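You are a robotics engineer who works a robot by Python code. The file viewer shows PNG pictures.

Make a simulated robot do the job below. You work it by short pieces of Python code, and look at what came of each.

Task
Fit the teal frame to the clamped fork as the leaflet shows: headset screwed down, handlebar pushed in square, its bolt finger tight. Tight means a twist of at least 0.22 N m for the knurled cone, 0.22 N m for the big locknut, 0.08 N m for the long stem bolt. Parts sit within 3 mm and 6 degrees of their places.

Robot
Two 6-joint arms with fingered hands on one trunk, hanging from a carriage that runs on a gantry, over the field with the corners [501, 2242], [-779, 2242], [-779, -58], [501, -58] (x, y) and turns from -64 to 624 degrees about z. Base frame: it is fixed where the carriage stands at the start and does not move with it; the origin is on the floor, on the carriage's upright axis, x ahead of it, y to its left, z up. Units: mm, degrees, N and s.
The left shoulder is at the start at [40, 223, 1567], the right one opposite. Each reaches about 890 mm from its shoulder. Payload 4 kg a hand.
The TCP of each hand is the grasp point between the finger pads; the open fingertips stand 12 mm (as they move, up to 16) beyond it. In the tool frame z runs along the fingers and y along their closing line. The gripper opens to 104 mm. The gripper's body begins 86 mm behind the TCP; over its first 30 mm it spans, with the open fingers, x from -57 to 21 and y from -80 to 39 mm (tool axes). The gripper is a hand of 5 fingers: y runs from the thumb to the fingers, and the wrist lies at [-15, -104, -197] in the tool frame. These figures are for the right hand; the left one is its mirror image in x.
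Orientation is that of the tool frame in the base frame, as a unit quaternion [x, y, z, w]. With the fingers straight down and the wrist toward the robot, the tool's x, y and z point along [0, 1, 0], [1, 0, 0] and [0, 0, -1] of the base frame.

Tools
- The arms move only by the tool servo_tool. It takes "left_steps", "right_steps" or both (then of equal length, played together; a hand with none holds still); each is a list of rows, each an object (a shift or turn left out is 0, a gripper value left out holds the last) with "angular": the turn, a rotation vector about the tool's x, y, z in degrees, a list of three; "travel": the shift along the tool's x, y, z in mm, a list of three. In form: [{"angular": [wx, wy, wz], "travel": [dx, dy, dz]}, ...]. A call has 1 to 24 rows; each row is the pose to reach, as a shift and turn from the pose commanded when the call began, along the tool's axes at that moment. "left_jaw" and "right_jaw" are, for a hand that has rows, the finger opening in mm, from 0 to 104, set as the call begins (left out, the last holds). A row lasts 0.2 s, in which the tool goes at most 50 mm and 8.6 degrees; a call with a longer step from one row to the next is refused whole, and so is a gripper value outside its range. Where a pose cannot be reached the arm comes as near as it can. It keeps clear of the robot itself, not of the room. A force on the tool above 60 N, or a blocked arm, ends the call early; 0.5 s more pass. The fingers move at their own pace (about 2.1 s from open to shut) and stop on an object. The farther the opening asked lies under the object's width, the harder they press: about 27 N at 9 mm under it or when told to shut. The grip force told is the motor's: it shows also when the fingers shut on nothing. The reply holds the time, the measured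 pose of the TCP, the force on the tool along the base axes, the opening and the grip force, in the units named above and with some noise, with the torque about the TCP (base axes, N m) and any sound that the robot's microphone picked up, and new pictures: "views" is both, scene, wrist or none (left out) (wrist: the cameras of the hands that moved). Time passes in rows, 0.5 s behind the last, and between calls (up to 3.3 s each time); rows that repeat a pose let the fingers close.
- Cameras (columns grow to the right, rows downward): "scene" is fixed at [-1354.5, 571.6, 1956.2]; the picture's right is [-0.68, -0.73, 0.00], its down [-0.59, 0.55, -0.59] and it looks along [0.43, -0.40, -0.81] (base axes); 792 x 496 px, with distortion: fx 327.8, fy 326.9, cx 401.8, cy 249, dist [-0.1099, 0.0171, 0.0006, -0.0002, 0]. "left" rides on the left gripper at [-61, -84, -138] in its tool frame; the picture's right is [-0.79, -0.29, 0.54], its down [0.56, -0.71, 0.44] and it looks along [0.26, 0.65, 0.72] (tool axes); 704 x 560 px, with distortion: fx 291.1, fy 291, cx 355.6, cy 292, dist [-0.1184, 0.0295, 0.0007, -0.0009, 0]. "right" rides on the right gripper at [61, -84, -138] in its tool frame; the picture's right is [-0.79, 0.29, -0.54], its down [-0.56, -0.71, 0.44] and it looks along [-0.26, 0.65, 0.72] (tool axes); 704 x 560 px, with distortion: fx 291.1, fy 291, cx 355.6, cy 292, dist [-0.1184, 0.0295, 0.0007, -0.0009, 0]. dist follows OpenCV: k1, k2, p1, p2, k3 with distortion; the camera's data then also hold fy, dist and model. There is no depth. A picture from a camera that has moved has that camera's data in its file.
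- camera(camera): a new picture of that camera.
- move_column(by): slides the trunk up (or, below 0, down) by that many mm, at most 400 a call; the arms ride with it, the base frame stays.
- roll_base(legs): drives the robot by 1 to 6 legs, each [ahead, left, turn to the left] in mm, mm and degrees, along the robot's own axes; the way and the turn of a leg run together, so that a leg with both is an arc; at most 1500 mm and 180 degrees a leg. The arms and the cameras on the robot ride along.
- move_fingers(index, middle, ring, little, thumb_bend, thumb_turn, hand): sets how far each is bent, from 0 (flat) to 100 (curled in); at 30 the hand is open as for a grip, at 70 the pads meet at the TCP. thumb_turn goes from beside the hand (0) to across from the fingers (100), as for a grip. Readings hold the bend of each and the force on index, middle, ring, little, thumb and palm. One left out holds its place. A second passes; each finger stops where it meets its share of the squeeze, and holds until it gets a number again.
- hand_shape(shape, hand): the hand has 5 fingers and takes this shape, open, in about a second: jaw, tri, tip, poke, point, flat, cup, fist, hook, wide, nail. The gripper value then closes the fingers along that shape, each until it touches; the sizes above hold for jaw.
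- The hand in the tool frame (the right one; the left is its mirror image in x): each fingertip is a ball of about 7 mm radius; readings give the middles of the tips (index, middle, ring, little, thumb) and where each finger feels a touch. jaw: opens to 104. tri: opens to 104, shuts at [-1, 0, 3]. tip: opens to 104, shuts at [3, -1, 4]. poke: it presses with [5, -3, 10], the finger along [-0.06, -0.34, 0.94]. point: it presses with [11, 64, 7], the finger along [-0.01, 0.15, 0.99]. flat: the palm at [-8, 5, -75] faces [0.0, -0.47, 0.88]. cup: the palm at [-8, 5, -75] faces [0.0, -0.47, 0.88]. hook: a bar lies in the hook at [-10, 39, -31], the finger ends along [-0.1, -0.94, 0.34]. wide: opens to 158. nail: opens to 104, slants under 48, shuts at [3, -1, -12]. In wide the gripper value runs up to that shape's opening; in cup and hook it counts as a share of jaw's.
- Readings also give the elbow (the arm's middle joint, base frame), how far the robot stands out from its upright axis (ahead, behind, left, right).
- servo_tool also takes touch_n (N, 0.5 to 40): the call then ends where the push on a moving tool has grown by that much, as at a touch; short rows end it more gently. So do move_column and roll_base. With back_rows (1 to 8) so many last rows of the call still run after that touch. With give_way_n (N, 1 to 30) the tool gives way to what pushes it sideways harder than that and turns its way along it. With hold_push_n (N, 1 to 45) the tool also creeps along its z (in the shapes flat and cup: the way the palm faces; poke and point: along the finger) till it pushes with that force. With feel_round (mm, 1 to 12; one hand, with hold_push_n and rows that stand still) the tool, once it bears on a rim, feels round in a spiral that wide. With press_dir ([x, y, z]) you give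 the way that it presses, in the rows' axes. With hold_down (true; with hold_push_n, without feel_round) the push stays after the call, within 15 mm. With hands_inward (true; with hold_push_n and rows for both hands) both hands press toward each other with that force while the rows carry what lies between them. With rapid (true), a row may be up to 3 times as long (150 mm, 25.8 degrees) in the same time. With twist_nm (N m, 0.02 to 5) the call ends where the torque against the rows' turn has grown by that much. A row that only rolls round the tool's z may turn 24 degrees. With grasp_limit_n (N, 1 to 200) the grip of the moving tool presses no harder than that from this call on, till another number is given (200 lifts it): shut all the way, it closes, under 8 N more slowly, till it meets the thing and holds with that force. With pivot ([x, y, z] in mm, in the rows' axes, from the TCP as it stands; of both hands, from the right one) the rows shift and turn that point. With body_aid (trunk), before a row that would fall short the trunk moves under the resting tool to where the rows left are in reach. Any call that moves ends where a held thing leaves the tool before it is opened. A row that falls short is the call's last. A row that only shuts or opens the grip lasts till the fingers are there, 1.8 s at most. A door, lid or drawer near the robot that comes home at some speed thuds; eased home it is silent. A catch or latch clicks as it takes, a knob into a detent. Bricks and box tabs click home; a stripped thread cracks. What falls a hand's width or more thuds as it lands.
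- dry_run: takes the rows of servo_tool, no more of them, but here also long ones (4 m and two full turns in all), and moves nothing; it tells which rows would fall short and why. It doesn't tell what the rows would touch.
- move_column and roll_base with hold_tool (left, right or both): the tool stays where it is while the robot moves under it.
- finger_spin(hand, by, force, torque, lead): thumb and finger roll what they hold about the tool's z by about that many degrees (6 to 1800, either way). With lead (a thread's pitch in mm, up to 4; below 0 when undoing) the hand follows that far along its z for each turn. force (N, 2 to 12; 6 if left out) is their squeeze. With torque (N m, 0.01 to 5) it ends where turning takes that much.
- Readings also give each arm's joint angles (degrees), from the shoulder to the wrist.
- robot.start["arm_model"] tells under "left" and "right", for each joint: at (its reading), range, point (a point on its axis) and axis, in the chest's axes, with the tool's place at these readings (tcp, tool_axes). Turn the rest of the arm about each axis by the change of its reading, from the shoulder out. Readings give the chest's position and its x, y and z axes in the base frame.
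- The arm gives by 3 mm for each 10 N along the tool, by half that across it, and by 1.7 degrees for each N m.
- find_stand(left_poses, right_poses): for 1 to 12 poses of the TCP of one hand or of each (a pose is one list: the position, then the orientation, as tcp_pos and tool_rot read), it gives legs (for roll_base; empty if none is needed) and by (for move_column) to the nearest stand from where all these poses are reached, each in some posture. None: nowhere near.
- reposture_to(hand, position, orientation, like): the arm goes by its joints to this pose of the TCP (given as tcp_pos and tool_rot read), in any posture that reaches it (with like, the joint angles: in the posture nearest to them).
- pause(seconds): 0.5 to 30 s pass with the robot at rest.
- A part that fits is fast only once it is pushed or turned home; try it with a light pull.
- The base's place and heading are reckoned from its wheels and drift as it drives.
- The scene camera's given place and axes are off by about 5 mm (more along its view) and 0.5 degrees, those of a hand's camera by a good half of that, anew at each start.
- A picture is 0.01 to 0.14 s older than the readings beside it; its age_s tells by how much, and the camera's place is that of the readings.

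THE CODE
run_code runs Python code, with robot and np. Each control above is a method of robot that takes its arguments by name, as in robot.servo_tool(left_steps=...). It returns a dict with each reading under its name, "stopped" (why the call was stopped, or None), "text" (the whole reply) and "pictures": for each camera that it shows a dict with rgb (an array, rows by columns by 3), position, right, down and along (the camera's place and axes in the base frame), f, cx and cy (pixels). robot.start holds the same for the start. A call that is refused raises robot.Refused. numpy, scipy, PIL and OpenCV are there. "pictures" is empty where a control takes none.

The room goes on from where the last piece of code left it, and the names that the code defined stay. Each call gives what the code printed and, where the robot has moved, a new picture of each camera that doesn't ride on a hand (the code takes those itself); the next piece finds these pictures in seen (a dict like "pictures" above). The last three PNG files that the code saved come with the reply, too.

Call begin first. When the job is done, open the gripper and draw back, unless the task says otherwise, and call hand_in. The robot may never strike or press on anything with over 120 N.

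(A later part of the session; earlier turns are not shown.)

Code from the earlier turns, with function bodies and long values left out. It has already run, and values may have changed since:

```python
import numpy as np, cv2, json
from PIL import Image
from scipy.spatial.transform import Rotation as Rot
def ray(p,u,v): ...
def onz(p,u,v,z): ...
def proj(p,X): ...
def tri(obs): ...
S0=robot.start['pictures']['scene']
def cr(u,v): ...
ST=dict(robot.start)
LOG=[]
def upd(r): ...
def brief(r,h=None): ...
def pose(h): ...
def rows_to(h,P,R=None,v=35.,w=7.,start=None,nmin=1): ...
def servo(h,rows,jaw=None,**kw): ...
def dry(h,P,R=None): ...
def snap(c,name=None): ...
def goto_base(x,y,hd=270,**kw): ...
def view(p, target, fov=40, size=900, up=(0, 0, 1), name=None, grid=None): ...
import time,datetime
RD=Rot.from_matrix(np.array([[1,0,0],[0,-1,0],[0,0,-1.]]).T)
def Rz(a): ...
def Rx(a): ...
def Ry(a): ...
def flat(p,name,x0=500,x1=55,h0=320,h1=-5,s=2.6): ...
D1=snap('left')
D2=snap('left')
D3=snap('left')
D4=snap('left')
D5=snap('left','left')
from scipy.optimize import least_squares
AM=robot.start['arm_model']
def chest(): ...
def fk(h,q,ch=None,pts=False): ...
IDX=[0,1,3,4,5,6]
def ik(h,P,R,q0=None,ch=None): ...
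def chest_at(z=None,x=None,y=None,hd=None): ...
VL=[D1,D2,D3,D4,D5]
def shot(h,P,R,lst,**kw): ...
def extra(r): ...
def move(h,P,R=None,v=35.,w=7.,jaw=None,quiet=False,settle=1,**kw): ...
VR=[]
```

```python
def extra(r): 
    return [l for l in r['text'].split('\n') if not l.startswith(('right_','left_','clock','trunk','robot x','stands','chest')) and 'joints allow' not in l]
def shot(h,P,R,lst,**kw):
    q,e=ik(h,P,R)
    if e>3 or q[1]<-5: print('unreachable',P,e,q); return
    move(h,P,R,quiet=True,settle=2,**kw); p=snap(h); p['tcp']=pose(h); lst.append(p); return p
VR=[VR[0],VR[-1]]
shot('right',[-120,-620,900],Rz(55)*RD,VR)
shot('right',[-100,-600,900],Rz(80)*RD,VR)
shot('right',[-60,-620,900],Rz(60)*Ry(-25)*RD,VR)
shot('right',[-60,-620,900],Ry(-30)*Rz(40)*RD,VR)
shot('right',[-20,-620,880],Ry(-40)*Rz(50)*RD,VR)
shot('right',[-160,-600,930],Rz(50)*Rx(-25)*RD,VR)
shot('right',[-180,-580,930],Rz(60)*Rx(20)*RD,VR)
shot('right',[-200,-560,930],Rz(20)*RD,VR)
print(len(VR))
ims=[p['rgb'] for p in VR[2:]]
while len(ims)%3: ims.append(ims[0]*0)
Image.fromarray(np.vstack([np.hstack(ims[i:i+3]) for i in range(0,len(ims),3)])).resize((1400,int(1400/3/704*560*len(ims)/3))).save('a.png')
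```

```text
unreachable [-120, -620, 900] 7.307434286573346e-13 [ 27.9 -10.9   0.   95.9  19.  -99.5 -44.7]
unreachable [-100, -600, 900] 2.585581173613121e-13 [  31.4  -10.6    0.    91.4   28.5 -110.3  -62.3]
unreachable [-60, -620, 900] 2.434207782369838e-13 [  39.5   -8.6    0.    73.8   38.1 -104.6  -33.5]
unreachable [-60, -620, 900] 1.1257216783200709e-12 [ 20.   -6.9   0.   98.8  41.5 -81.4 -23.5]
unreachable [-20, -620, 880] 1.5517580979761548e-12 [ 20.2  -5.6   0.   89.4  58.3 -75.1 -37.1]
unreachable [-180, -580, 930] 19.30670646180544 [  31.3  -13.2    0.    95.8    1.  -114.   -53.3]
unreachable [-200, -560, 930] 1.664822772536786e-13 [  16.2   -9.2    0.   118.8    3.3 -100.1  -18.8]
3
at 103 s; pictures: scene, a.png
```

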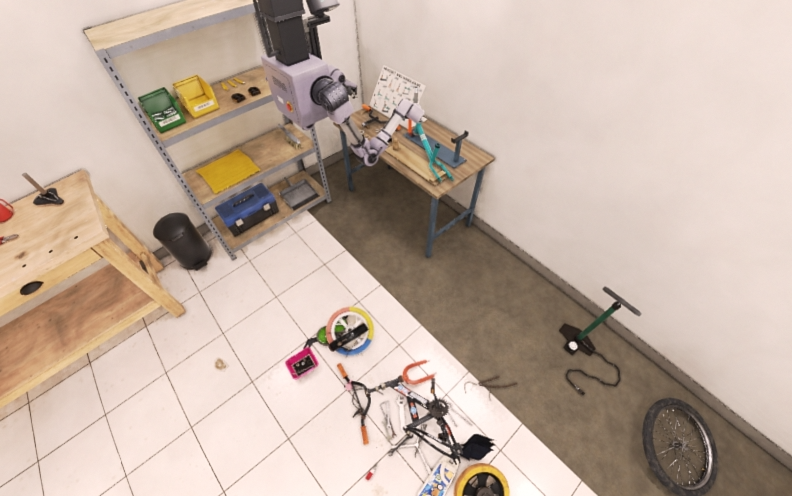

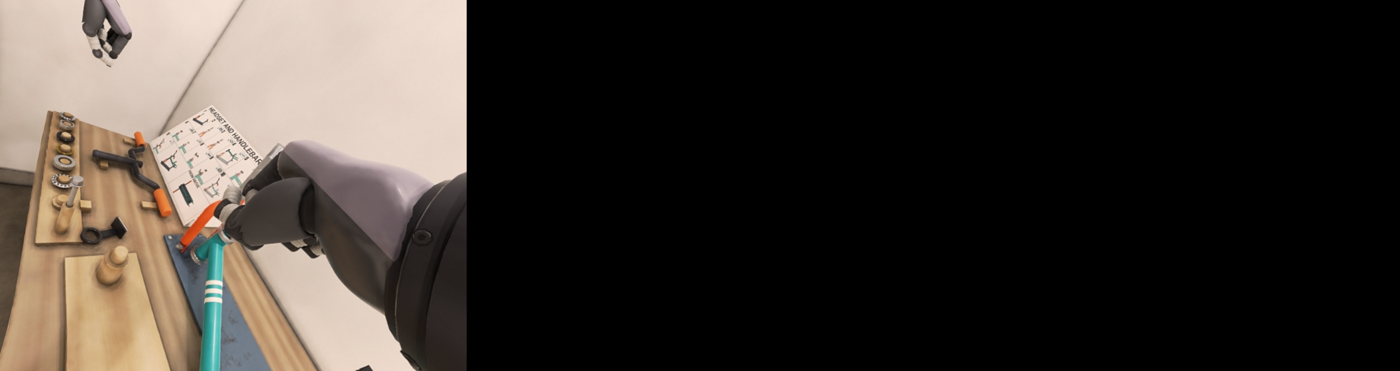

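```python
def campose(p): return np.array(p['position'],float), Rot.from_matrix(np.stack([p['right'],p['down'],p['along']],1))
def corr(p,d):
    o,R=campose(p); R2=R*Rot.from_rotvec(np.radians(d[3:6])); M=R2.as_matrix()
    q=dict(p); q['position']=o+R.apply(d[:3]); q['right'],q['down'],q['along']=M[:,0],M[:,1],M[:,2]; return q
def fproj(p,X):
    X=np.atleast_2d(X)-p['position']; z=X@p['along']; x=X@p['right']/z; y=X@p['down']/z; r2=x*x+y*y
    k1,k2,p1,p2,k3=p['dist'];k=1+k1*r2+k2*r2*r2+k3*r2**3
    return np.stack([(x*k+2*p1*x*y+p2*(r2+2*x*x))*p['f']+p['cx'],(y*k+p1*(r2+2*y*y)+2*p2*x*y)*p['fy']+p['cy']],1)
# hand masks (fist / open), generous
MASK={}
m=np.ones((560,704),'u1'); cv2.fillPoly(m,[np.array([[0,255],[240,200],[290,210],[400,290],[420,480],[400,500],[200,450],[90,560],[0,560]])],0); MASK['left']=m; MASK['right']=m[:,::-1].copy()
SC=2.0
LP=dict(o=np.array([277,-797,662.]),ex=np.array([-1.,0,0]),eu=np.array([0,-0.5,0.866]))
def leafpt(a,b,LP=LP): return LP['o']+np.multiply.outer(a,LP['ex'])+np.multiply.outer(b,LP['eu'])
def rect(p,h,LP=LP):
    a,b=np.meshgrid(np.arange(-240,240,1/SC),np.arange(330,-20,-1/SC))
    P=leafpt(a,b,LP).reshape(-1,3); uv=fproj(p,P).reshape(a.shape+(2,)).astype('f4')
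    g=cv2.cvtColor(p['rgb'],cv2.COLOR_RGB2GRAY)
    ok=((P-p['position'])@p['along']/np.linalg.norm(P-p['position'],axis=1)>0.45).reshape(a.shape)
    return cv2.remap(g,uv[...,0],uv[...,1],cv2.INTER_CUBIC), cv2.remap(MASK[h],uv[...,0],uv[...,1],cv2.INTER_NEAREST)*ok
RS=[rect(p,'left') for p in VL]
Image.fromarray(np.vstack([np.hstack([cv2.resize(RS[i*4+j][0]*RS[i*4+j][1],None,fx=.35,fy=.35,interpolation=cv2.INTER_AREA) if i*4+j<len(RS) else np.zeros((245,336),'u1') for j in range(4)]) for i in range(4)])).save('a.png')
```

```text
code19:18: RuntimeWarning: overflow encountered in cast
  P=leafpt(a,b,LP).reshape(-1,3); uv=fproj(p,P).reshape(a.shape+(2,)).astype('f4')
at 103 s; pictures: a.png
```

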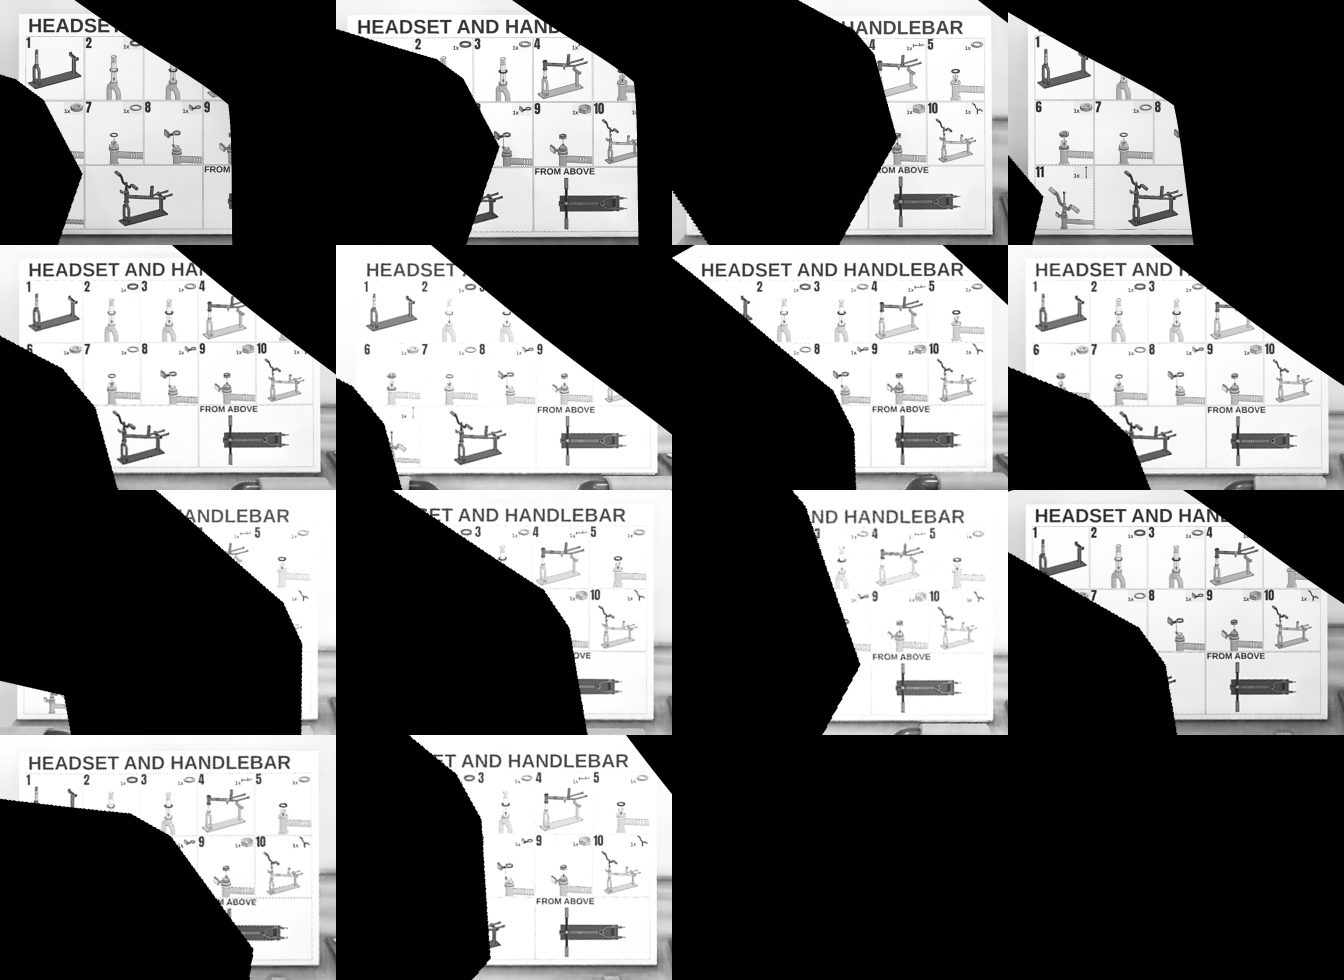

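```python
import warnings; warnings.filterwarnings('ignore')
def subpix(res):
    _,mv,_,(x,y)=cv2.minMaxLoc(res)
    if x<1 or y<1 or x>=res.shape[1]-1 or y>=res.shape[0]-1: return None
    dx=(res[y,x-1]-res[y,x+1])/(2*(res[y,x-1]-2*res[y,x]+res[y,x+1])); dy=(res[y-1,x]-res[y+1,x])/(2*(res[y-1,x]-2*res[y,x]+res[y+1,x]))
    return x+dx,y+dy,mv
HP=28; SR=18
def px2ab(x,y): return -240+x/SC,330-y/SC
def blur(g): return cv2.GaussianBlur(g.astype('f4'),(0,0),1.6)
def match(tpl,G,M,x,y,sr=SR):
    k=HP+sr
    if y-k<0 or x-k<0 or y+k>=G.shape[0] or x+k>=G.shape[1]: return None
    if M[y-HP-6:y+HP+7,x-HP-6:x+HP+7].min()==0: return None
    s=subpix(cv2.matchTemplate(G[y-k:y+k+1,x-k:x+k+1],tpl,cv2.TM_CCOEFF_NORMED))
    if s is None or s[2]<0.85: return None
    return x+s[0]-sr,y+s[1]-sr
def make_lm(views,RS,LP):
    G=[blur(r[0]) for r in RS]; LM=[]
    for y in range(70,640,36):
        for x in range(70,900,36):
            X=leafpt(*px2ab(x,y),LP)
            c=[(np.linalg.norm(X-views[i]['position']),i) for i in range(len(views)) if RS[i][1][y-HP-4:y+HP+5,x-HP-4:x+HP+5].min()>0]
            if len(c)<3: continue
            i=min(c)[1]; tpl=G[i][y-HP:y+HP+1,x-HP:x+HP+1]
            gy,gx=np.gradient(tpl); w=np.outer(np.hanning(2*HP+1),np.hanning(2*HP+1))
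            ev=np.linalg.eigvalsh([[np.sum(w*gx*gx),np.sum(w*gx*gy)],[np.sum(w*gx*gy),np.sum(w*gy*gy)]])
            if ev[0]<8000: continue
            LM.append(dict(x=x,y=y,tpl=tpl.copy()))
    return LM
def observe(p,h,LM,LP,sr=SR):
    g,M=rect(p,h,LP); G=blur(g); out=[]
    for j,l in enumerate(LM):
        s=match(l['tpl'],G,M,l['x'],l['y'],sr)
        if s: out.append((j,fproj(p,leafpt(*px2ab(*s),LP))[0]))
    return out
LM=make_lm(VL,RS,LP); print(len(LM))
OBS=[observe(p,'left',LM,LP) for p in VL]; print([len(o) for o in OBS])
from scipy.sparse import lil_matrix
def bundle(views,hands,OBS,LM,LP,x0=None):
    n=len(views);m=len(LM)
    ab0=np.array([px2ab(l['x'],l['y']) for l in LM])
    J=[np.array([j for j,_ in o],int) for o in OBS]; UV=[np.array([u for _,u in o]).reshape(-1,2) for o in OBS]
    def unpack(x):
        pl=x[12:15]; Rp=Rot.from_rotvec(np.radians(pl[1])*LP['ex']+np.radians(pl[2])*LP['eu']); nn=np.cross(LP['ex'],LP['eu'])
        L=dict(o=LP['o']+pl[0]*nn,ex=Rp.apply(LP['ex']),eu=Rp.apply(LP['eu']))
        ab=ab0+x[15+6*n:].reshape(m,2)
        return L,ab
    def f(x):
        L,ab=unpack(x); X=leafpt(ab[:,0],ab[:,1],L); r=[]
        for i,p in enumerate(views):
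            d=x[0:6] if hands[i]=='left' else x[6:12]
            q=corr(p,d+x[15+6*i:21+6*i])
            if len(J[i]): r.append(((fproj(q,X[J[i]])-UV[i])/0.3).ravel())
        r.append((x[15:15+6*n].reshape(n,6)/np.array([.5,.5,.5,.1,.1,.1])).ravel())
        r.append(x[:12]/np.tile([3,3,4,.4,.4,.4],2)); r.append(x[15+6*n:]/20)
        return np.concatenate(r)
    x=np.zeros(15+6*n+2*m) if x0 is None else x0
    s=least_squares(f,x,loss='soft_l1',f_scale=2,max_nfev=25)
    L,ab=unpack(s.x); cov=np.linalg.inv(s.jac.T@s.jac)
    nobs=sum(len(j) for j in J)*2
    print('rms px',np.sqrt(np.mean((s.fun[:nobs]*.3)**2)))
    return s.x,L,ab,np.sqrt(np.diag(cov))
t0=time.time()
x,L1,ab,sd=bundle(VL,['left']*len(VL),OBS,LM,LP); print(time.time()-t0)
np.set_printoptions(precision=2)
print(x[:6],sd[:6],x[12:15],sd[12:15]); print(x[15:15+6*len(VL)].reshape(-1,6))
```

```text
172
[66, 78, 62, 37, 98, 72, 95, 94, 24, 65, 87, 105, 104, 99]
rms px 0.08873672846274085
82.78785991668701
[ 3.78 -2.14  5.46 -0.08 -0.1   0.12] [0.7  0.75 0.83 0.08 0.08 0.09] [ 5.23 -0.12  0.15] [0.99 0.1  0.11]
[[-0.59  0.01  0.18 -0.03  0.04 -0.03]
 [ 1.27 -0.56 -0.1   0.1  -0.    0.03]
 [ 0.52  0.33 -0.21  0.09 -0.09  0.05]
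 [-0.28 -0.55  0.31 -0.02  0.03 -0.04]
 [ 1.33  0.56 -0.73 -0.03 -0.05  0.11]
 [ 0.27  0.16 -0.89  0.06  0.04 -0.05]
 [-0.18 -0.02  0.02 -0.   -0.02  0.03]
 [-0.64 -0.24  0.49  0.02 -0.05  0.06]
 [-0.28 -0.17  0.03  0.05 -0.02 -0.04]
 [ 0.14 -0.38  0.3   0.03  0.13 -0.09]
 [-0.35  0.15  0.58 -0.08 -0.09  0.03]
 [-0.51 -0.31  0.84  0.02  0.09 -0.01]
 [ 0.55  0.43 -1.03 -0.12 -0.01  0.01]
 [-0.31  0.53 -0.05 -0.1   0.01 -0.05]]
at 103 s; pictures: none, as the robot has not moved
```

```python
CAL={'left':x[:6].copy(),'right':np.zeros(6)}
VLc=[corr(p,x[:6]+x[15+6*i:21+6*i]) for i,p in enumerate(VL)]
def snap(c,name=None,raw=False):
    r=robot.camera(camera=c); p=r['pictures'][c]
    if name: Image.fromarray(p['rgb']).save(name+'.png')
    if c in CAL and not raw: p=corr(p,CAL[c])
    if c in CAL: p['tcp']=pose(c); p['hand']=c
    return p
def top(p,cx,cy,z,w,h=None,s=6,name=None,grid=10):
    # as seen from the robot: +x to the left, -y up
    h=h or w
    X,Y=np.meshgrid(cx+w/2-np.arange(int(w*s))/s,cy-h/2+np.arange(int(h*s))/s)
    uv=fproj(p,np.stack([X,Y,np.full_like(X,z)],-1).reshape(-1,3)).reshape(X.shape+(2,)).astype('f4')
    img=cv2.remap(p['rgb'],uv[...,0],uv[...,1],cv2.INTER_CUBIC)
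    if grid:
        for gx in np.arange(np.ceil((cx-w/2)/grid)*grid,cx+w/2,grid):
            u=int(round((cx+w/2-gx)*s)); cv2.line(img,(u,0),(u,10),(255,0,0),1)
            if gx%(2*grid)==0: cv2.putText(img,str(int(gx)),(u-14,22),0,.42,(200,0,0),1,cv2.LINE_AA)
        for gy in np.arange(np.ceil((cy-h/2)/grid)*grid,cy+h/2,grid):
            v=int(round((gy-cy+h/2)*s)); cv2.line(img,(0,v),(10,v),(255,0,0),1)
            if gy%(2*grid)==0: cv2.putText(img,str(int(gy)),(12,v+4),0,.42,(200,0,0),1,cv2.LINE_AA)
    if name: Image.fromarray(img).save(name+'.png')
    return img
def save(ims,name,cols=1):
    ims=list(ims)
    while len(ims)%cols: ims.append(ims[0]*0)
    Image.fromarray(np.vstack([np.hstack(ims[i:i+cols]) for i in range(0,len(ims),cols)])).save(name+'.png')
save([top(VLc[i],290,-517,683,420,70,s=3.4) for i in (4,5,6,7,10)],'a')
```

```text
at 103 s; pictures: a.png
```

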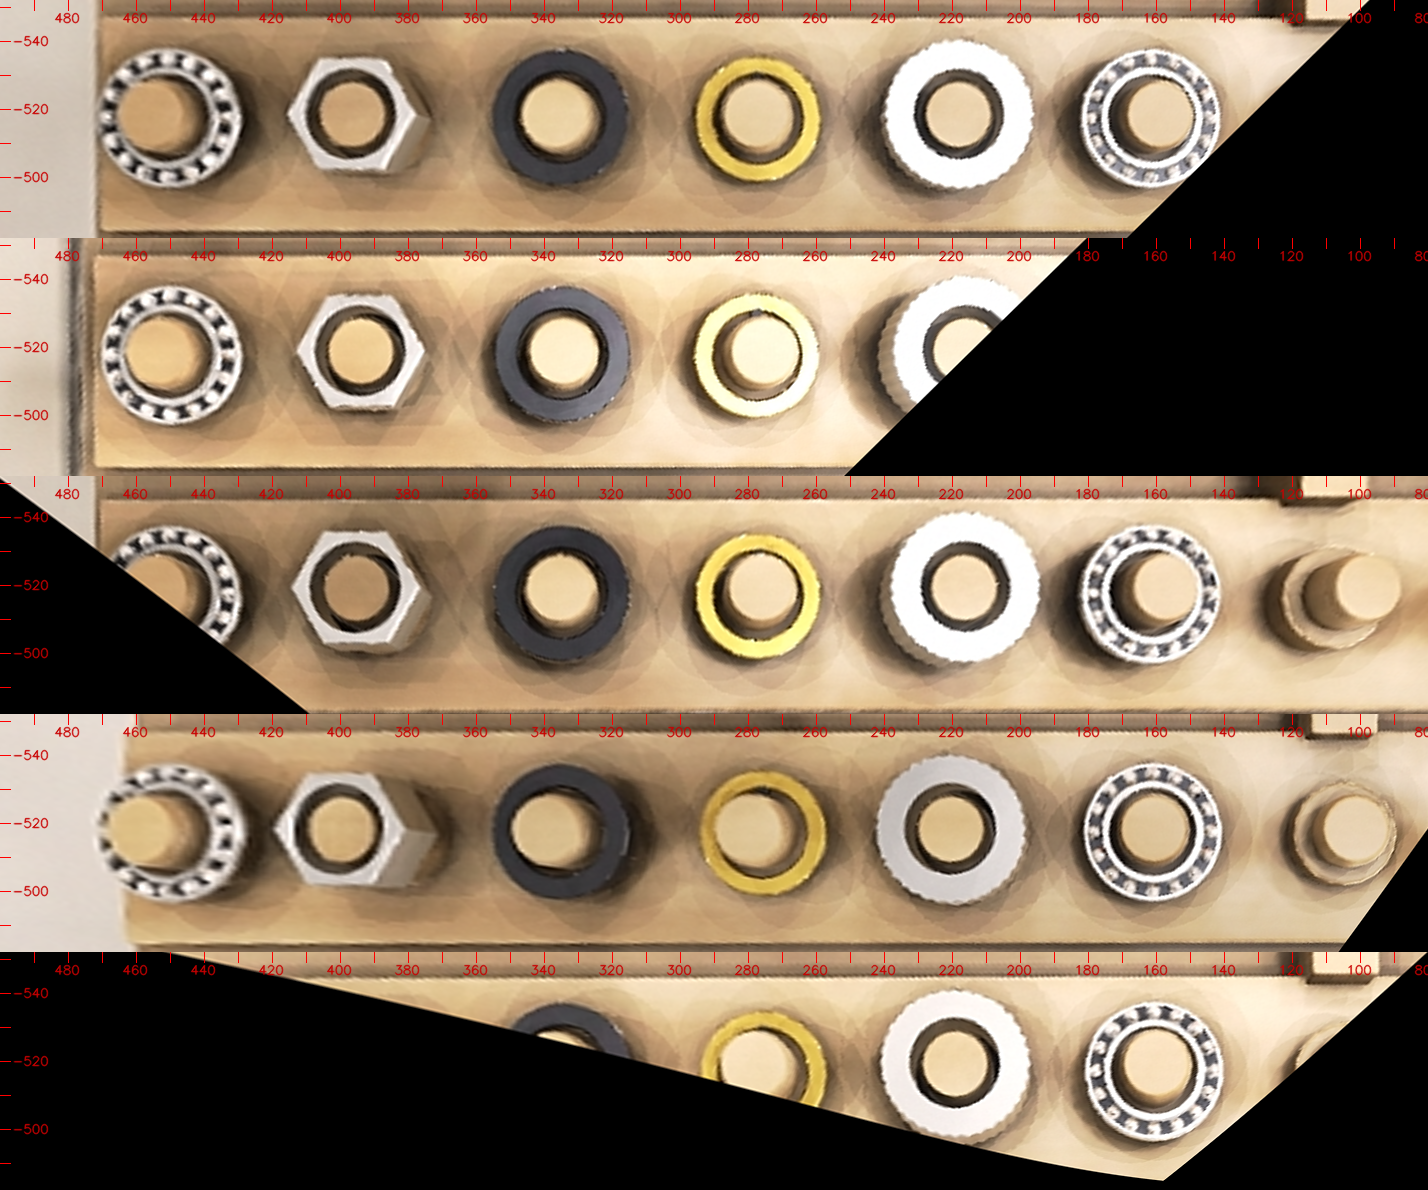

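```python
move('right',[-280,-480,950],RD)
move('left',[380,-400,800],RD)
VS=[]
shot('left',[380,-380,630],Rz(0)*RD,VS)
shot('left',[280,-380,630],Rz(-10)*RD,VS)
move('left',[330,-400,800],RD)
def side(p,cx,y,cz,w,h,s=6,name=None,grid=10,ax='y'):
    A,Z=np.meshgrid(cx+w/2-np.arange(int(w*s))/s,cz+h/2-np.arange(int(h*s))/s)
    P=np.stack([A,np.full_like(A,y),Z],-1) if ax=='y' else np.stack([np.full_like(A,y),A,Z],-1)
    uv=fproj(p,P.reshape(-1,3)).reshape(A.shape+(2,)).astype('f4')
    img=cv2.remap(p['rgb'],uv[...,0],uv[...,1],cv2.INTER_CUBIC)
    if grid:
        for gx in np.arange(np.ceil((cx-w/2)/grid)*grid,cx+w/2,grid):
            u=int(round((cx+w/2-gx)*s)); cv2.line(img,(u,0),(u,10),(255,0,0),1)
            if gx%(2*grid)==0: cv2.putText(img,str(int(gx)),(u-14,22),0,.42,(200,0,0),1,cv2.LINE_AA)
        for gz in np.arange(np.ceil((cz-h/2)/grid)*grid,cz+h/2,grid):
            v=int(round((cz+h/2-gz)*s)); cv2.line(img,(0,v),(10,v),(255,0,0),1); cv2.line(img,(img.shape[1]-10,v),(img.shape[1],v),(255,0,0),1)
            cv2.putText(img,str(int(gz)),(12,v+4),0,.42,(200,0,0),1,cv2.LINE_AA)
    if name: Image.fromarray(img).save(name+'.png')
    return img
save([side(VS[0],360,-517.5,680,240,60,s=5.5),side(VS[0],240,-517.5,680,240,60,s=5.5),side(VS[1],180,-517.5,680,240,60,s=5.5)],'a')
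save([VS[0]['rgb'],VS[1]['rgb']],'b',2)
for sh in ('tip','nail','tri'):
    r=upd(robot.hand_shape(shape=sh,hand='left')); print(sh,r['left_finger_gap'],r['left_fingertips'],r['left_bend'])
    for g in (55,40):
        r=servo('left',[dict(travel=[0,0,0])]*3,jaw=g); print(' ',g,r['left_finger_gap'],r['left_fingertips'],r['left_bend'])
```

```text
right at [-278.6 -479.5  952.8] err 3.2mm 0.4deg F=[-0.4, -0.1, -0.7] gap=0.0 stop=None []
left at [ 352.5 -430.6  823.8] err 47.5mm 0.6deg F=[0.4, 0.7, -0.6] gap=0.1 stop=stopped in row 6 (left hand): the arm was blocked (forearm on something outside); the commanded pose is now the measured one ['the left forearm leant on something, up to 40 N', 'stops so far: 1', 'stopped in row 6 (left hand): the arm was blocked (forearm on something outside); the commanded pose is now the measured one']
left at [ 384.1 -378.8  628.4] err 4.6mm 0.3deg F=[0.3, 0.0, -0.1] gap=0.1 stop=None ['the left forearm leant on something, up to 11 N', 'stops so far: 1']
left at [ 280.7 -379.2  631.3] err 1.7mm 0.3deg F=[-0.6, 0.3, 0.1] gap=0.1 stop=None ['stops so far: 1']
left at [ 327.6 -401.2  800. ] err 2.7mm 0.4deg F=[0.7, -0.1, 0.8] gap=0.1 stop=None ['stops so far: 1']
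tip 97.4 [[-9.9, 51.0, 5.0], [9.8, -4.2, -46.9], [26.7, -8.4, -56.8], [42.2, -9.8, -62.3], [-0.9, -55.5, 3.3]] [34.0, 93.0, 96.0, 97.0, 33.0, 97.0]
  55 54.6 [[-8.5, 33.7, 4.4], [9.8, -4.2, -46.9], [26.0, -7.3, -54.5], [42.0, -10.0, -60.8], [-0.1, -35.1, 2.9]] [49.0, 93.0, 95.0, 96.0, 49.0, 100.0]
  40 38.7 [[-8.1, 26.7, 3.6], [9.8, -4.2, -46.9], [25.8, -6.9, -55.5], [42.0, -10.0, -62.0], [0.1, -28.4, 2.9]] [55.0, 93.0, 95.0, 96.0, 56.0, 100.0]
nail 98.8 [[-11.6, 57.0, 3.3], [9.8, -4.2, -46.9], [25.8, -6.9, -55.5], [42.0, -10.0, -62.0], [0.3, -58.8, 2.3]] [31.0, 93.0, 95.0, 96.0, 34.0, 98.0]
  55 55.7 [[-8.7, 32.8, -7.5], [9.8, -4.2, -46.9], [25.3, -7.1, -54.9], [42.0, -10.0, -62.0], [0.2, -33.4, -8.1]] [55.0, 93.0, 95.0, 96.0, 38.0, 100.0]
  40 39.5 [[-7.4, 26.2, -12.1], [9.8, -4.2, -46.9], [25.3, -7.1, -54.9], [42.6, -9.8, -60.7], [-0.2, -28.1, -12.6]] [65.0, 93.0, 95.0, 96.0, 43.0, 100.0]
tri 95.3 [[-10.9, 55.9, 3.9], [10.4, 52.1, 4.9], [25.3, -7.1, -54.9], [42.6, -9.8, -60.7], [-0.2, -57.6, 1.8]] [31.0, 35.0, 95.0, 96.0, 33.0, 98.0]
  55 53.2 [[-8.5, 33.9, 4.6], [10.0, 34.1, 3.8], [25.3, -7.1, -54.9], [41.7, -10.9, -62.7], [0.6, -34.6, 3.7]] [49.0, 49.0, 95.0, 96.0, 50.0, 100.0]
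  40 39.6 [[-8.0, 26.9, 4.5], [10.2, 27.4, 4.1], [25.3, -7.1, -54.9], [41.7, -10.9, -62.7], [-0.2, -27.6, 3.3]] [55.0, 55.0, 95.0, 96.0, 55.0, 100.0]
at 124 s; pictures: scene, a.png, b.png
```

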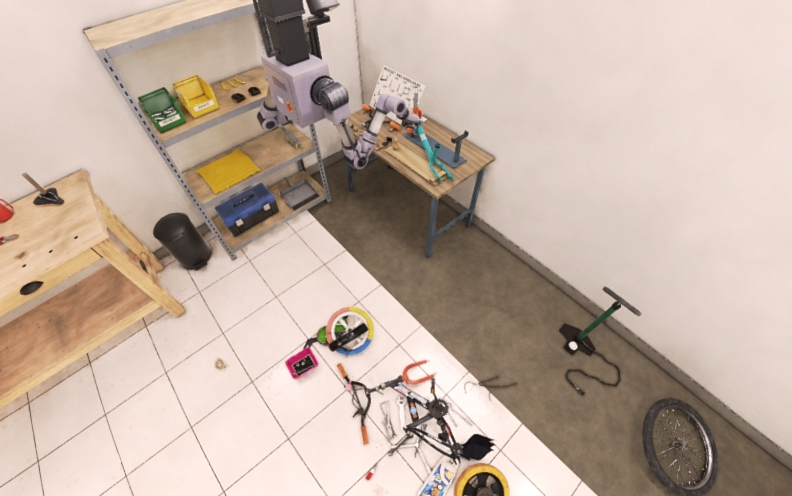

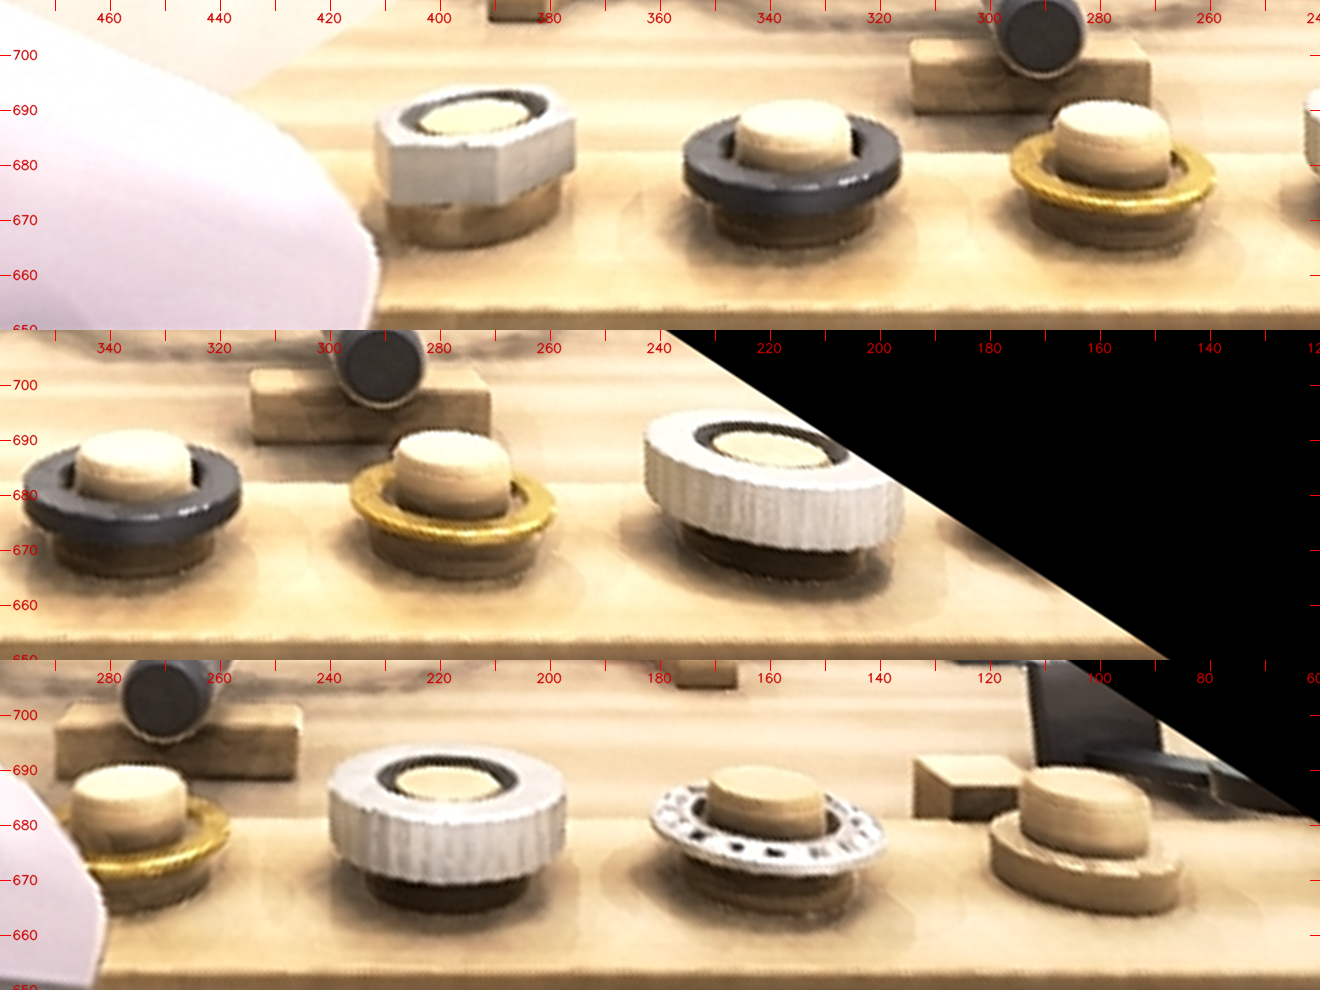

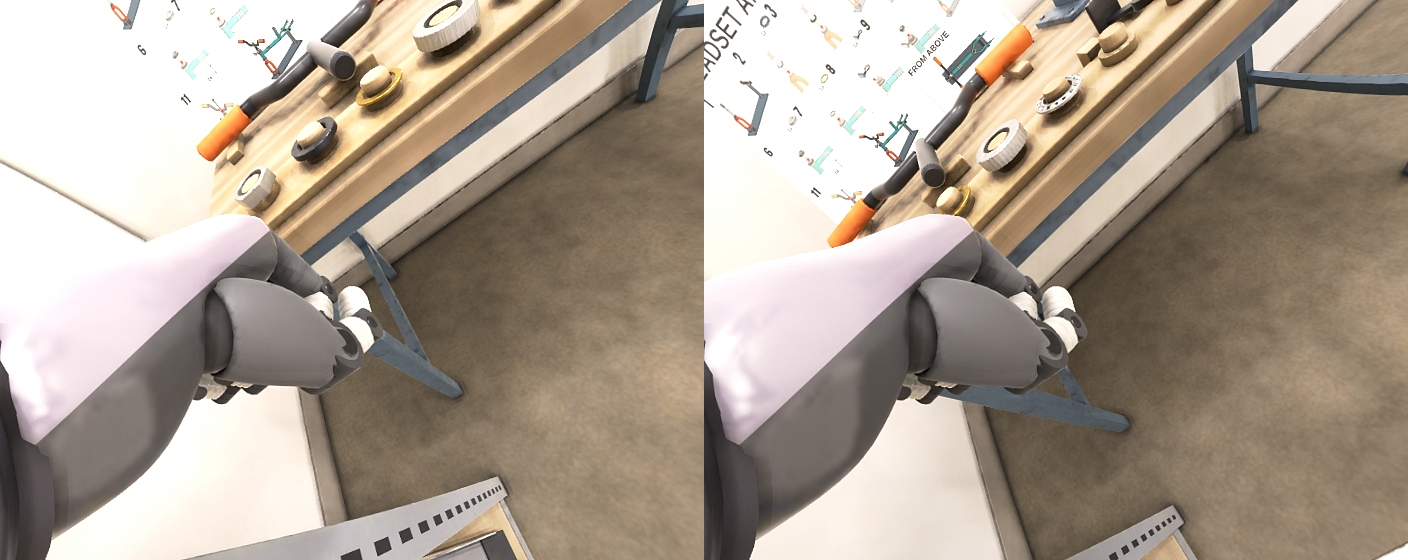

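```python
for t in LOG:
    if t and 'leant' in t:
        d={l.split(':')[0]:l.split(':',1)[1] for l in t.split('\n') if ':' in l}
        q=eval(d['left_joint angles']); print(q,d['left_elbow']); print(np.array(fk('left',q,pts=True)[2]))
S1=snap('scene')
save([cv2.resize(s['rgb'][40:280,120:400],None,fx=2.5,fy=2.5,interpolation=cv2.INTER_CUBIC) for s in (S0,S1)],'a',2)
# shelf post from hand cameras
pr0=robot.start
print(onz(VS[0],497,485,0), onz(VS[0],505,497,0), onz(VS[0],490,478,0))
```

```text
[-23.1, 30.7, 0.0, 128.0, 16.3, -65.3, 20.8]  [395.0, -10.9, 978.8]
[[ 151.68  -96.46 1263.4 ]
 [ 222.28  -96.67 1263.4 ]
 [ 275.07  -61.96 1181.77]
 [ 398.25   -8.93  979.33]
 [ 379.06 -110.11  970.77]
 [ 371.08 -323.27 1021.09]
 [ 370.99 -356.3   977.14]]
[-24.9, 19.4, 0.0, 95.2, 16.3, -33.0, 3.8]  [338.9, 14.3, 957.0]
[[ 151.68  -96.46 1263.4 ]
 [ 222.28  -96.67 1263.4 ]
 [ 256.68  -55.73 1175.1 ]
 [ 336.92   12.22  956.22]
 [ 343.72  -71.15  895.54]
 [ 399.22 -271.51  826.19]
 [ 399.31 -304.65  782.32]]
[ 463.19 -291.76    0.  ] [ 459.54 -266.16    0.  ] [ 470.02 -309.04    0.  ]
at 124 s; pictures: a.png
```

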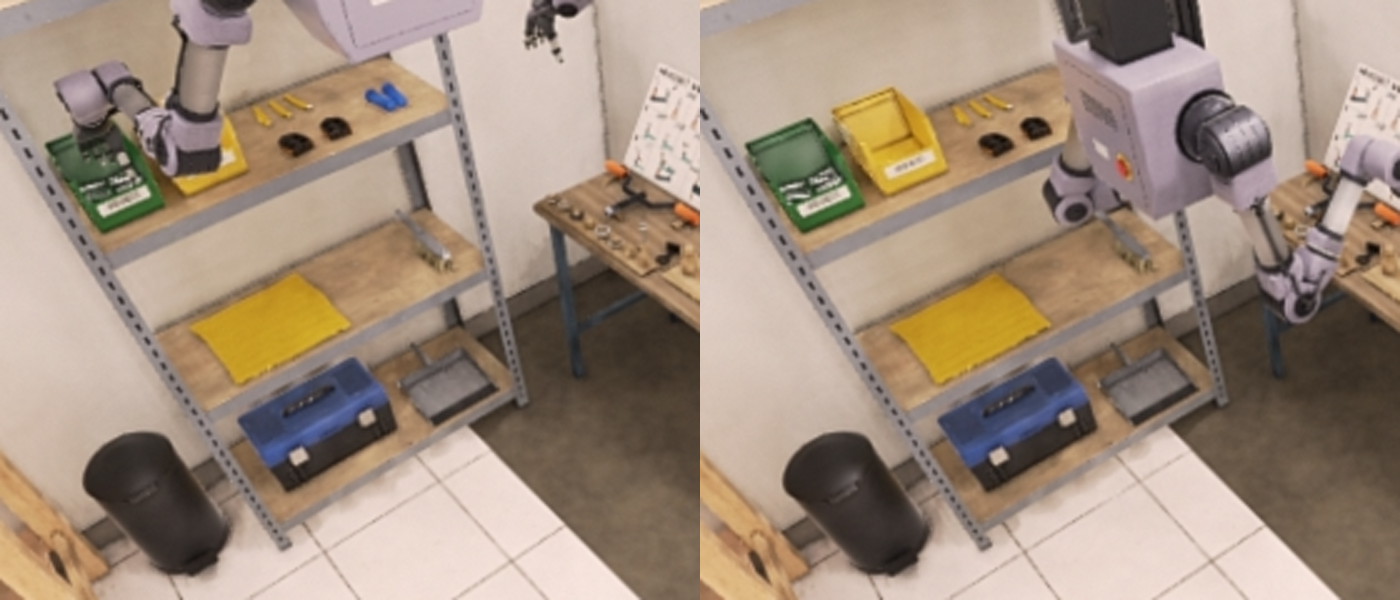

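```python
def rodr(a,t):
    K=np.array([[0,-a[2],a[1]],[a[2],0,-a[0]],[-a[1],a[0],0]]); return np.eye(3)+np.sin(t)*K+(1-np.cos(t))*K@K
AX={h:[np.array(a)/max(np.linalg.norm(a),1e-9) for a in AM[h]['axis']] for h in AM}; PT={h:np.array(AM[h]['point'],float) for h in AM}
def fkj(h,q,ch):
    m=AM[h]; c,C=ch; Rm=C.copy(); t=c.copy(); P=[];A=[]
    for i in range(7):
        p=PT[h][i]; P.append(Rm@p+t); A.append(Rm@AX[h][i])
        if i==2: continue
        Ri=rodr(AX[h][i],np.radians(q[i]-m['at'][i])); t=Rm@(p-Ri@p)+t; Rm=Rm@Ri
    return Rm@np.array(m['tcp'])+t, Rm@np.array(m['tool_axes']).T, np.array(P), np.array(A)
def ik(h,P,R,q0=None,ch=None,full=False):
    ch=ch if ch is not None else chest()
    q=np.array(q0 if q0 is not None else ST[h+'_joint angles'],float); rg=np.array(AM[h]['range']); Rt=R.as_matrix(); P=np.array(P,float)
    for it in range(60):
        p,Rm,JP,JA=fkj(h,q,ch)
        e=np.r_[P-p,200*cv2.Rodrigues(Rt@Rm.T)[0].ravel()]
        if np.linalg.norm(e)<0.05: break
        J=np.vstack([np.cross(JA[IDX],p-JP[IDX]).T,200*JA[IDX].T])
        dq=np.degrees(np.linalg.solve(J.T@J+100*np.eye(6),J.T@e)); dq*=min(1,20/np.abs(dq).max())
        q[IDX]=np.clip(q[IDX]+dq,rg[IDX,0]+1,rg[IDX,1]-1)
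    return (q,float(np.linalg.norm(e)),JP) if full else (q,float(np.linalg.norm(e)))
BOX={'shelf':([455,-315,0],[800,600,1650]),'wall':([-3000,-1500,0],[2000,-985,3000]),'table':([-560,-1000,560],[490,-460,662]),
     'fork':([-35,-835,660],[0,-735,1002]),'rest':([-450,-860,660],[-400,-710,870]),'leaf':([58,-990,660],[495,-870,945])}
def bdist(X,b): return np.linalg.norm(np.maximum(np.maximum(np.array(b[0])-X,X-np.array(b[1])),0),axis=-1)
def clear(h,P,R,JP):
    seg=lambda a,b,n:[a+(b-a)*t for t in np.linspace(0,1,n)]
    sx=-1 if h=='left' else 1
    pts=seg(JP[1],JP[3],6)+seg(JP[3],JP[4],2)+seg(JP[4],JP[5],4)+[JP[6],P+R.apply([61*sx,-84,-138])]
    rad=np.array([70]*6+[70]*2+[58]*4+[50,30])
    d={k:(bdist(np.array(pts),b)-rad).min() for k,b in BOX.items()}
    k=min(d,key=d.get); return d[k],k
class Abort(Exception): pass
def check(h,P,R,start=None,q0=None,ch=None,verbose=False):
    p0,R0=start if start is not None else pose(h); P=np.array(P,float)
    rv=(R0.inv()*R).as_rotvec(); n=max(1,int(np.ceil(max(np.linalg.norm(P-p0)/40,np.degrees(np.linalg.norm(rv))/10))))
    q=q0; worst=(1e9,None); q2=1e9; em=0
    for i in range(1,n+1):
        p=p0+(P-p0)*i/n; Ri=R0*Rot.from_rotvec(rv*i/n)
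        q,e,JP=ik(h,p,Ri,q,ch,True); worst=min(worst,clear(h,p,Ri,JP)); q2=min(q2,q[1]); em=max(em,e)
    if verbose: print('check',h,P,'err %.1f'%em,'q',q.round(0),'minq2 %.0f'%q2,'clear %.0f %s'%worst)
    return em,q2,worst,q
def move(h,P,R=None,v=35.,w=7.,jaw=None,quiet=False,settle=1,force=False,allow_stop=False,**kw):
    if R is None: R=pose(h)[1]
    em,q2,worst,q=check(h,P,R)
    if not force and (em>2 or q2<-7 or worst[0]<15): raise Abort(f'{h} {P}: ik err {em:.1f} minq2 {q2:.1f} clear {worst} q {q}')
    for it in range(12):
        rows=rows_to(h,P,R,v,w)
        last=len(rows)<=24-settle
        rows=rows[:24-settle]; rows+= [rows[-1]]*settle
        r=servo(h,rows,jaw=jaw,**kw)
        if r['stopped'] or last or any('out of reach' in l for l in extra(r)): break
    p,Rr=pose(h)
    e=np.linalg.norm(p-np.array(P)); ea=np.degrees((Rr.inv()*R).magnitude())
    if not quiet or r['stopped'] or e>4 or ea>2 or extra(r):
        print(f"{h} at {p} err {e:.1f}mm {ea:.1f}deg F={r[h+'_ft_force']} gap={r[h+'_finger_gap']} stop={r['stopped']}",extra(r))
    if not allow_stop and (r['stopped'] or e>10 or ea>4): raise Abort('move did not finish')
    return r
def extra(r): 
    return [l for l in r['text'].split('\n') if not l.startswith(('right_','left_','clock','trunk','robot x','stands','chest','stops so far')) and 'joints allow' not in l]
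np.set_printoptions(precision=1)
move('left',[300,-480,900],RD)
r=upd(robot.move_column(by=60))
goto_base(-240,-56,-90); brief(ST)
for z in (860,1000,1100): check('left',[-18,-784,z],RD,verbose=True)
```

```text
left at [ 301.6 -477.1  900.4] err 3.3mm 0.4deg F=[0.1, 0.4, 0.0] gap=39.8 stop=None []
base [-244.3, -55.4, -90.5] None [-242.2, -58.3, 1319.0]
t=128.8 stop=None
 left: pos=[59.4, -479.2, 960.8] F=[-0.3, 0.2, 0.1] T=[0.04, 0.0, 0.01] gap=39.8 g=0.1 ff=[0.1, 0.0, 0.1, 0.0, 0.0, 0.0]
 right: pos=[-522.1, -481.2, 1013.2] F=[0.3, -0.1, 0.1] T=[-0.01, 0.02, -0.02] gap=0.0 g=0.1 ff=[0.1, 0.0, 0.1, 0.0, 0.1, 0.1]
check left [ -18. -784.  860.] err 0.0 q [ 47.  -4.   0.  39.  -6. -49.   5.] minq2 -4 clear -25 fork
check left [ -18. -784. 1000.] err 0.0 q [ 49.  -5.   0.  61.  -5. -73.   3.] minq2 -5 clear 103 fork
check left [ -18. -784. 1100.] err 0.0 q [ 56.  -5.   0.  66.  -5. -86.   2.] minq2 -5 clear 188 fork
at 129 s; pictures: scene
```

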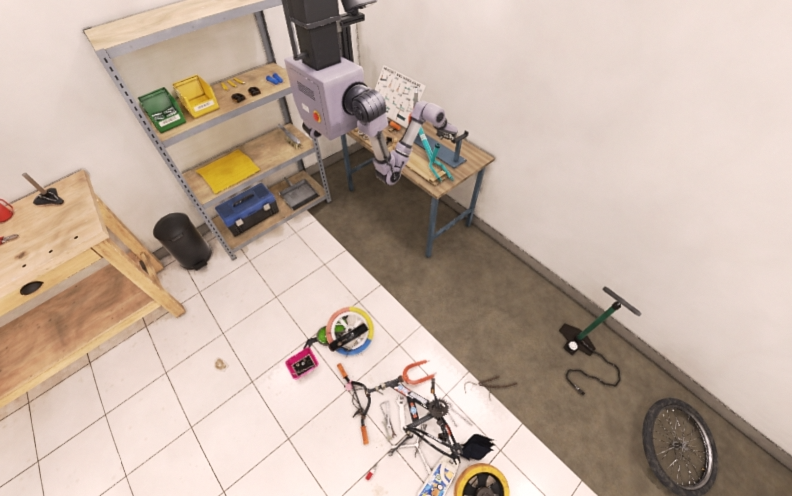

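```python
r=upd(robot.hand_shape(shape='fist',hand='left'))
VF=[]
shot('left',[70,-620,900],RD,VF)
shot('left',[60,-700,960],RD,VF)
shot('left',[100,-720,900],Rz(-45)*RD,VF)
shot('left',[80,-740,1000],Rz(-30)*RD,VF)
shot('left',[30,-790,1050],Rz(0)*RD,VF)
shot('left',[-20,-790,1040],Rz(-20)*RD,VF)
print(len(VF))
save([p['rgb'] for p in VF],'a',2)
```

```text
6
at 140 s; pictures: scene, a.png
```

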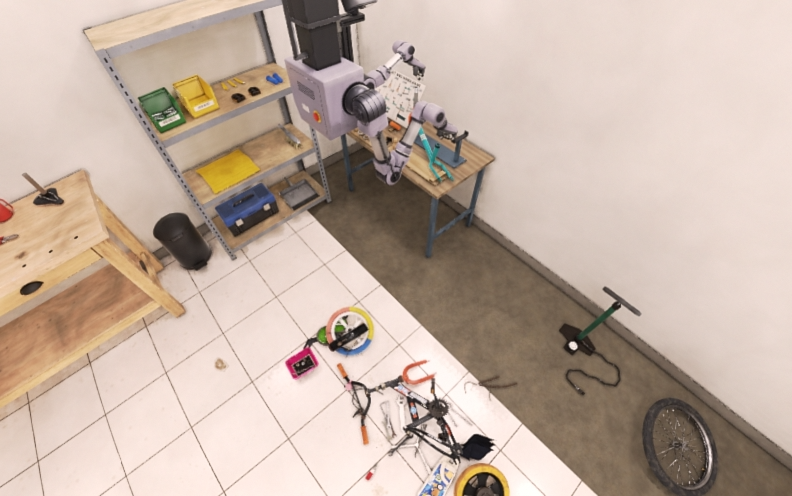

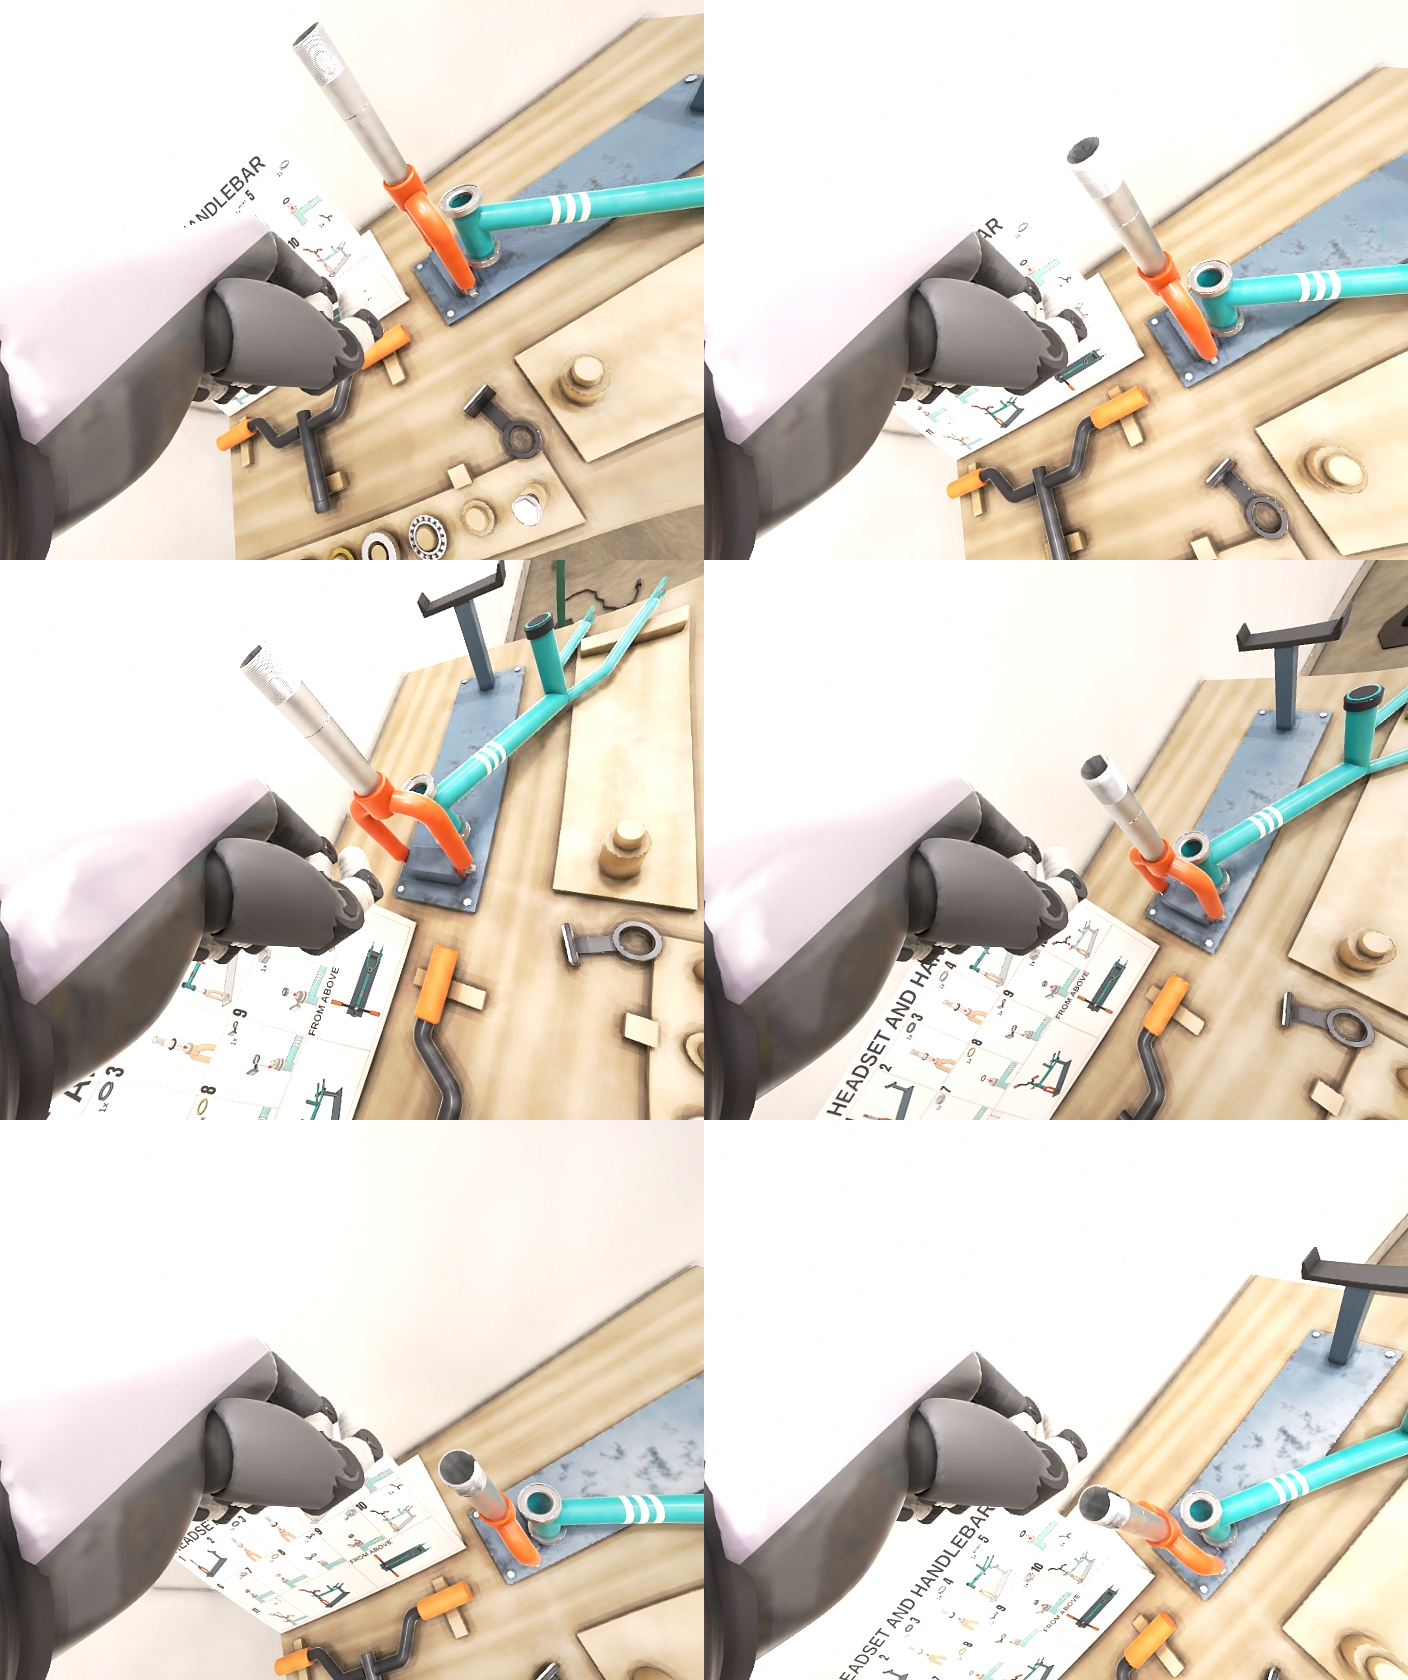

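```python
def bore(p,c,z,thr=0.5,show=False,w=44):
    s=10; img=top(p,c[0],c[1],z,w,s=s,grid=0); g=cv2.GaussianBlur(cv2.cvtColor(img,cv2.COLOR_RGB2GRAY).astype('f4'),(0,0),3)
    k=g.shape[0]//2; dark=np.median(g[k-50:k+50,k-50:k+50]); t=dark+thr*(220-dark)
    m=(g<t).astype('u1'); m=cv2.morphologyEx(m,cv2.MORPH_OPEN,cv2.getStructuringElement(cv2.MORPH_ELLIPSE,(61,61)))
    n,lab=cv2.connectedComponents(m); mm=(lab==lab[k,k]).astype('u1')
    cs=cv2.findContours(mm,cv2.RETR_EXTERNAL,cv2.CHAIN_APPROX_NONE)[0][0]
    (u,v),(a,b),an=cv2.fitEllipse(cs); cv2.ellipse(img,((u,v),(a,b),an),(255,0,0),1)
    X=np.array([c[0]+w/2-u/s,c[1]-w/2+v/s,z])
    return X,(a/s,b/s),img
ob=[];ims=[]
for p in VF:
    X,ab_,im=bore(p,(-18,-784),1003); ims.append(im); print(X,np.round(ab_,1)); ob.append((p,*fproj(p,X)[0]))
print(tri(ob[1:]),tri(ob))
save(ims,'a',3)
save([side(VF[0],-18,-784,900,110,260,s=4),side(VF[1],-18,-784,900,110,260,s=4),side(VF[2],-784,-18,900,110,260,s=4,ax='x')],'b',3)
```

```text
[ -18.  -784.9 1003. ] [50.8 52.2]
[ -17.8 -778.5 1003. ] [20.5 21. ]
[ -17.9 -784.  1003. ] [51.9 51.9]
[ -17.7 -781.5 1003. ] [19.3 22.1]
[ -18.  -780.9 1003. ] [21.7 22.1]
[ -19.6 -781.6 1003. ] [21.4 22.1]
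(array([ -18.1, -782.2, 1002. ]), [0.9, 1.8, 0.3, 0.8, 1.2]) (array([ -18. , -781.9, 1002.5]), [0.9, 1.2, 1.6, 0.1, 0.7, 1.4])
at 140 s; pictures: a.png, b.png
```

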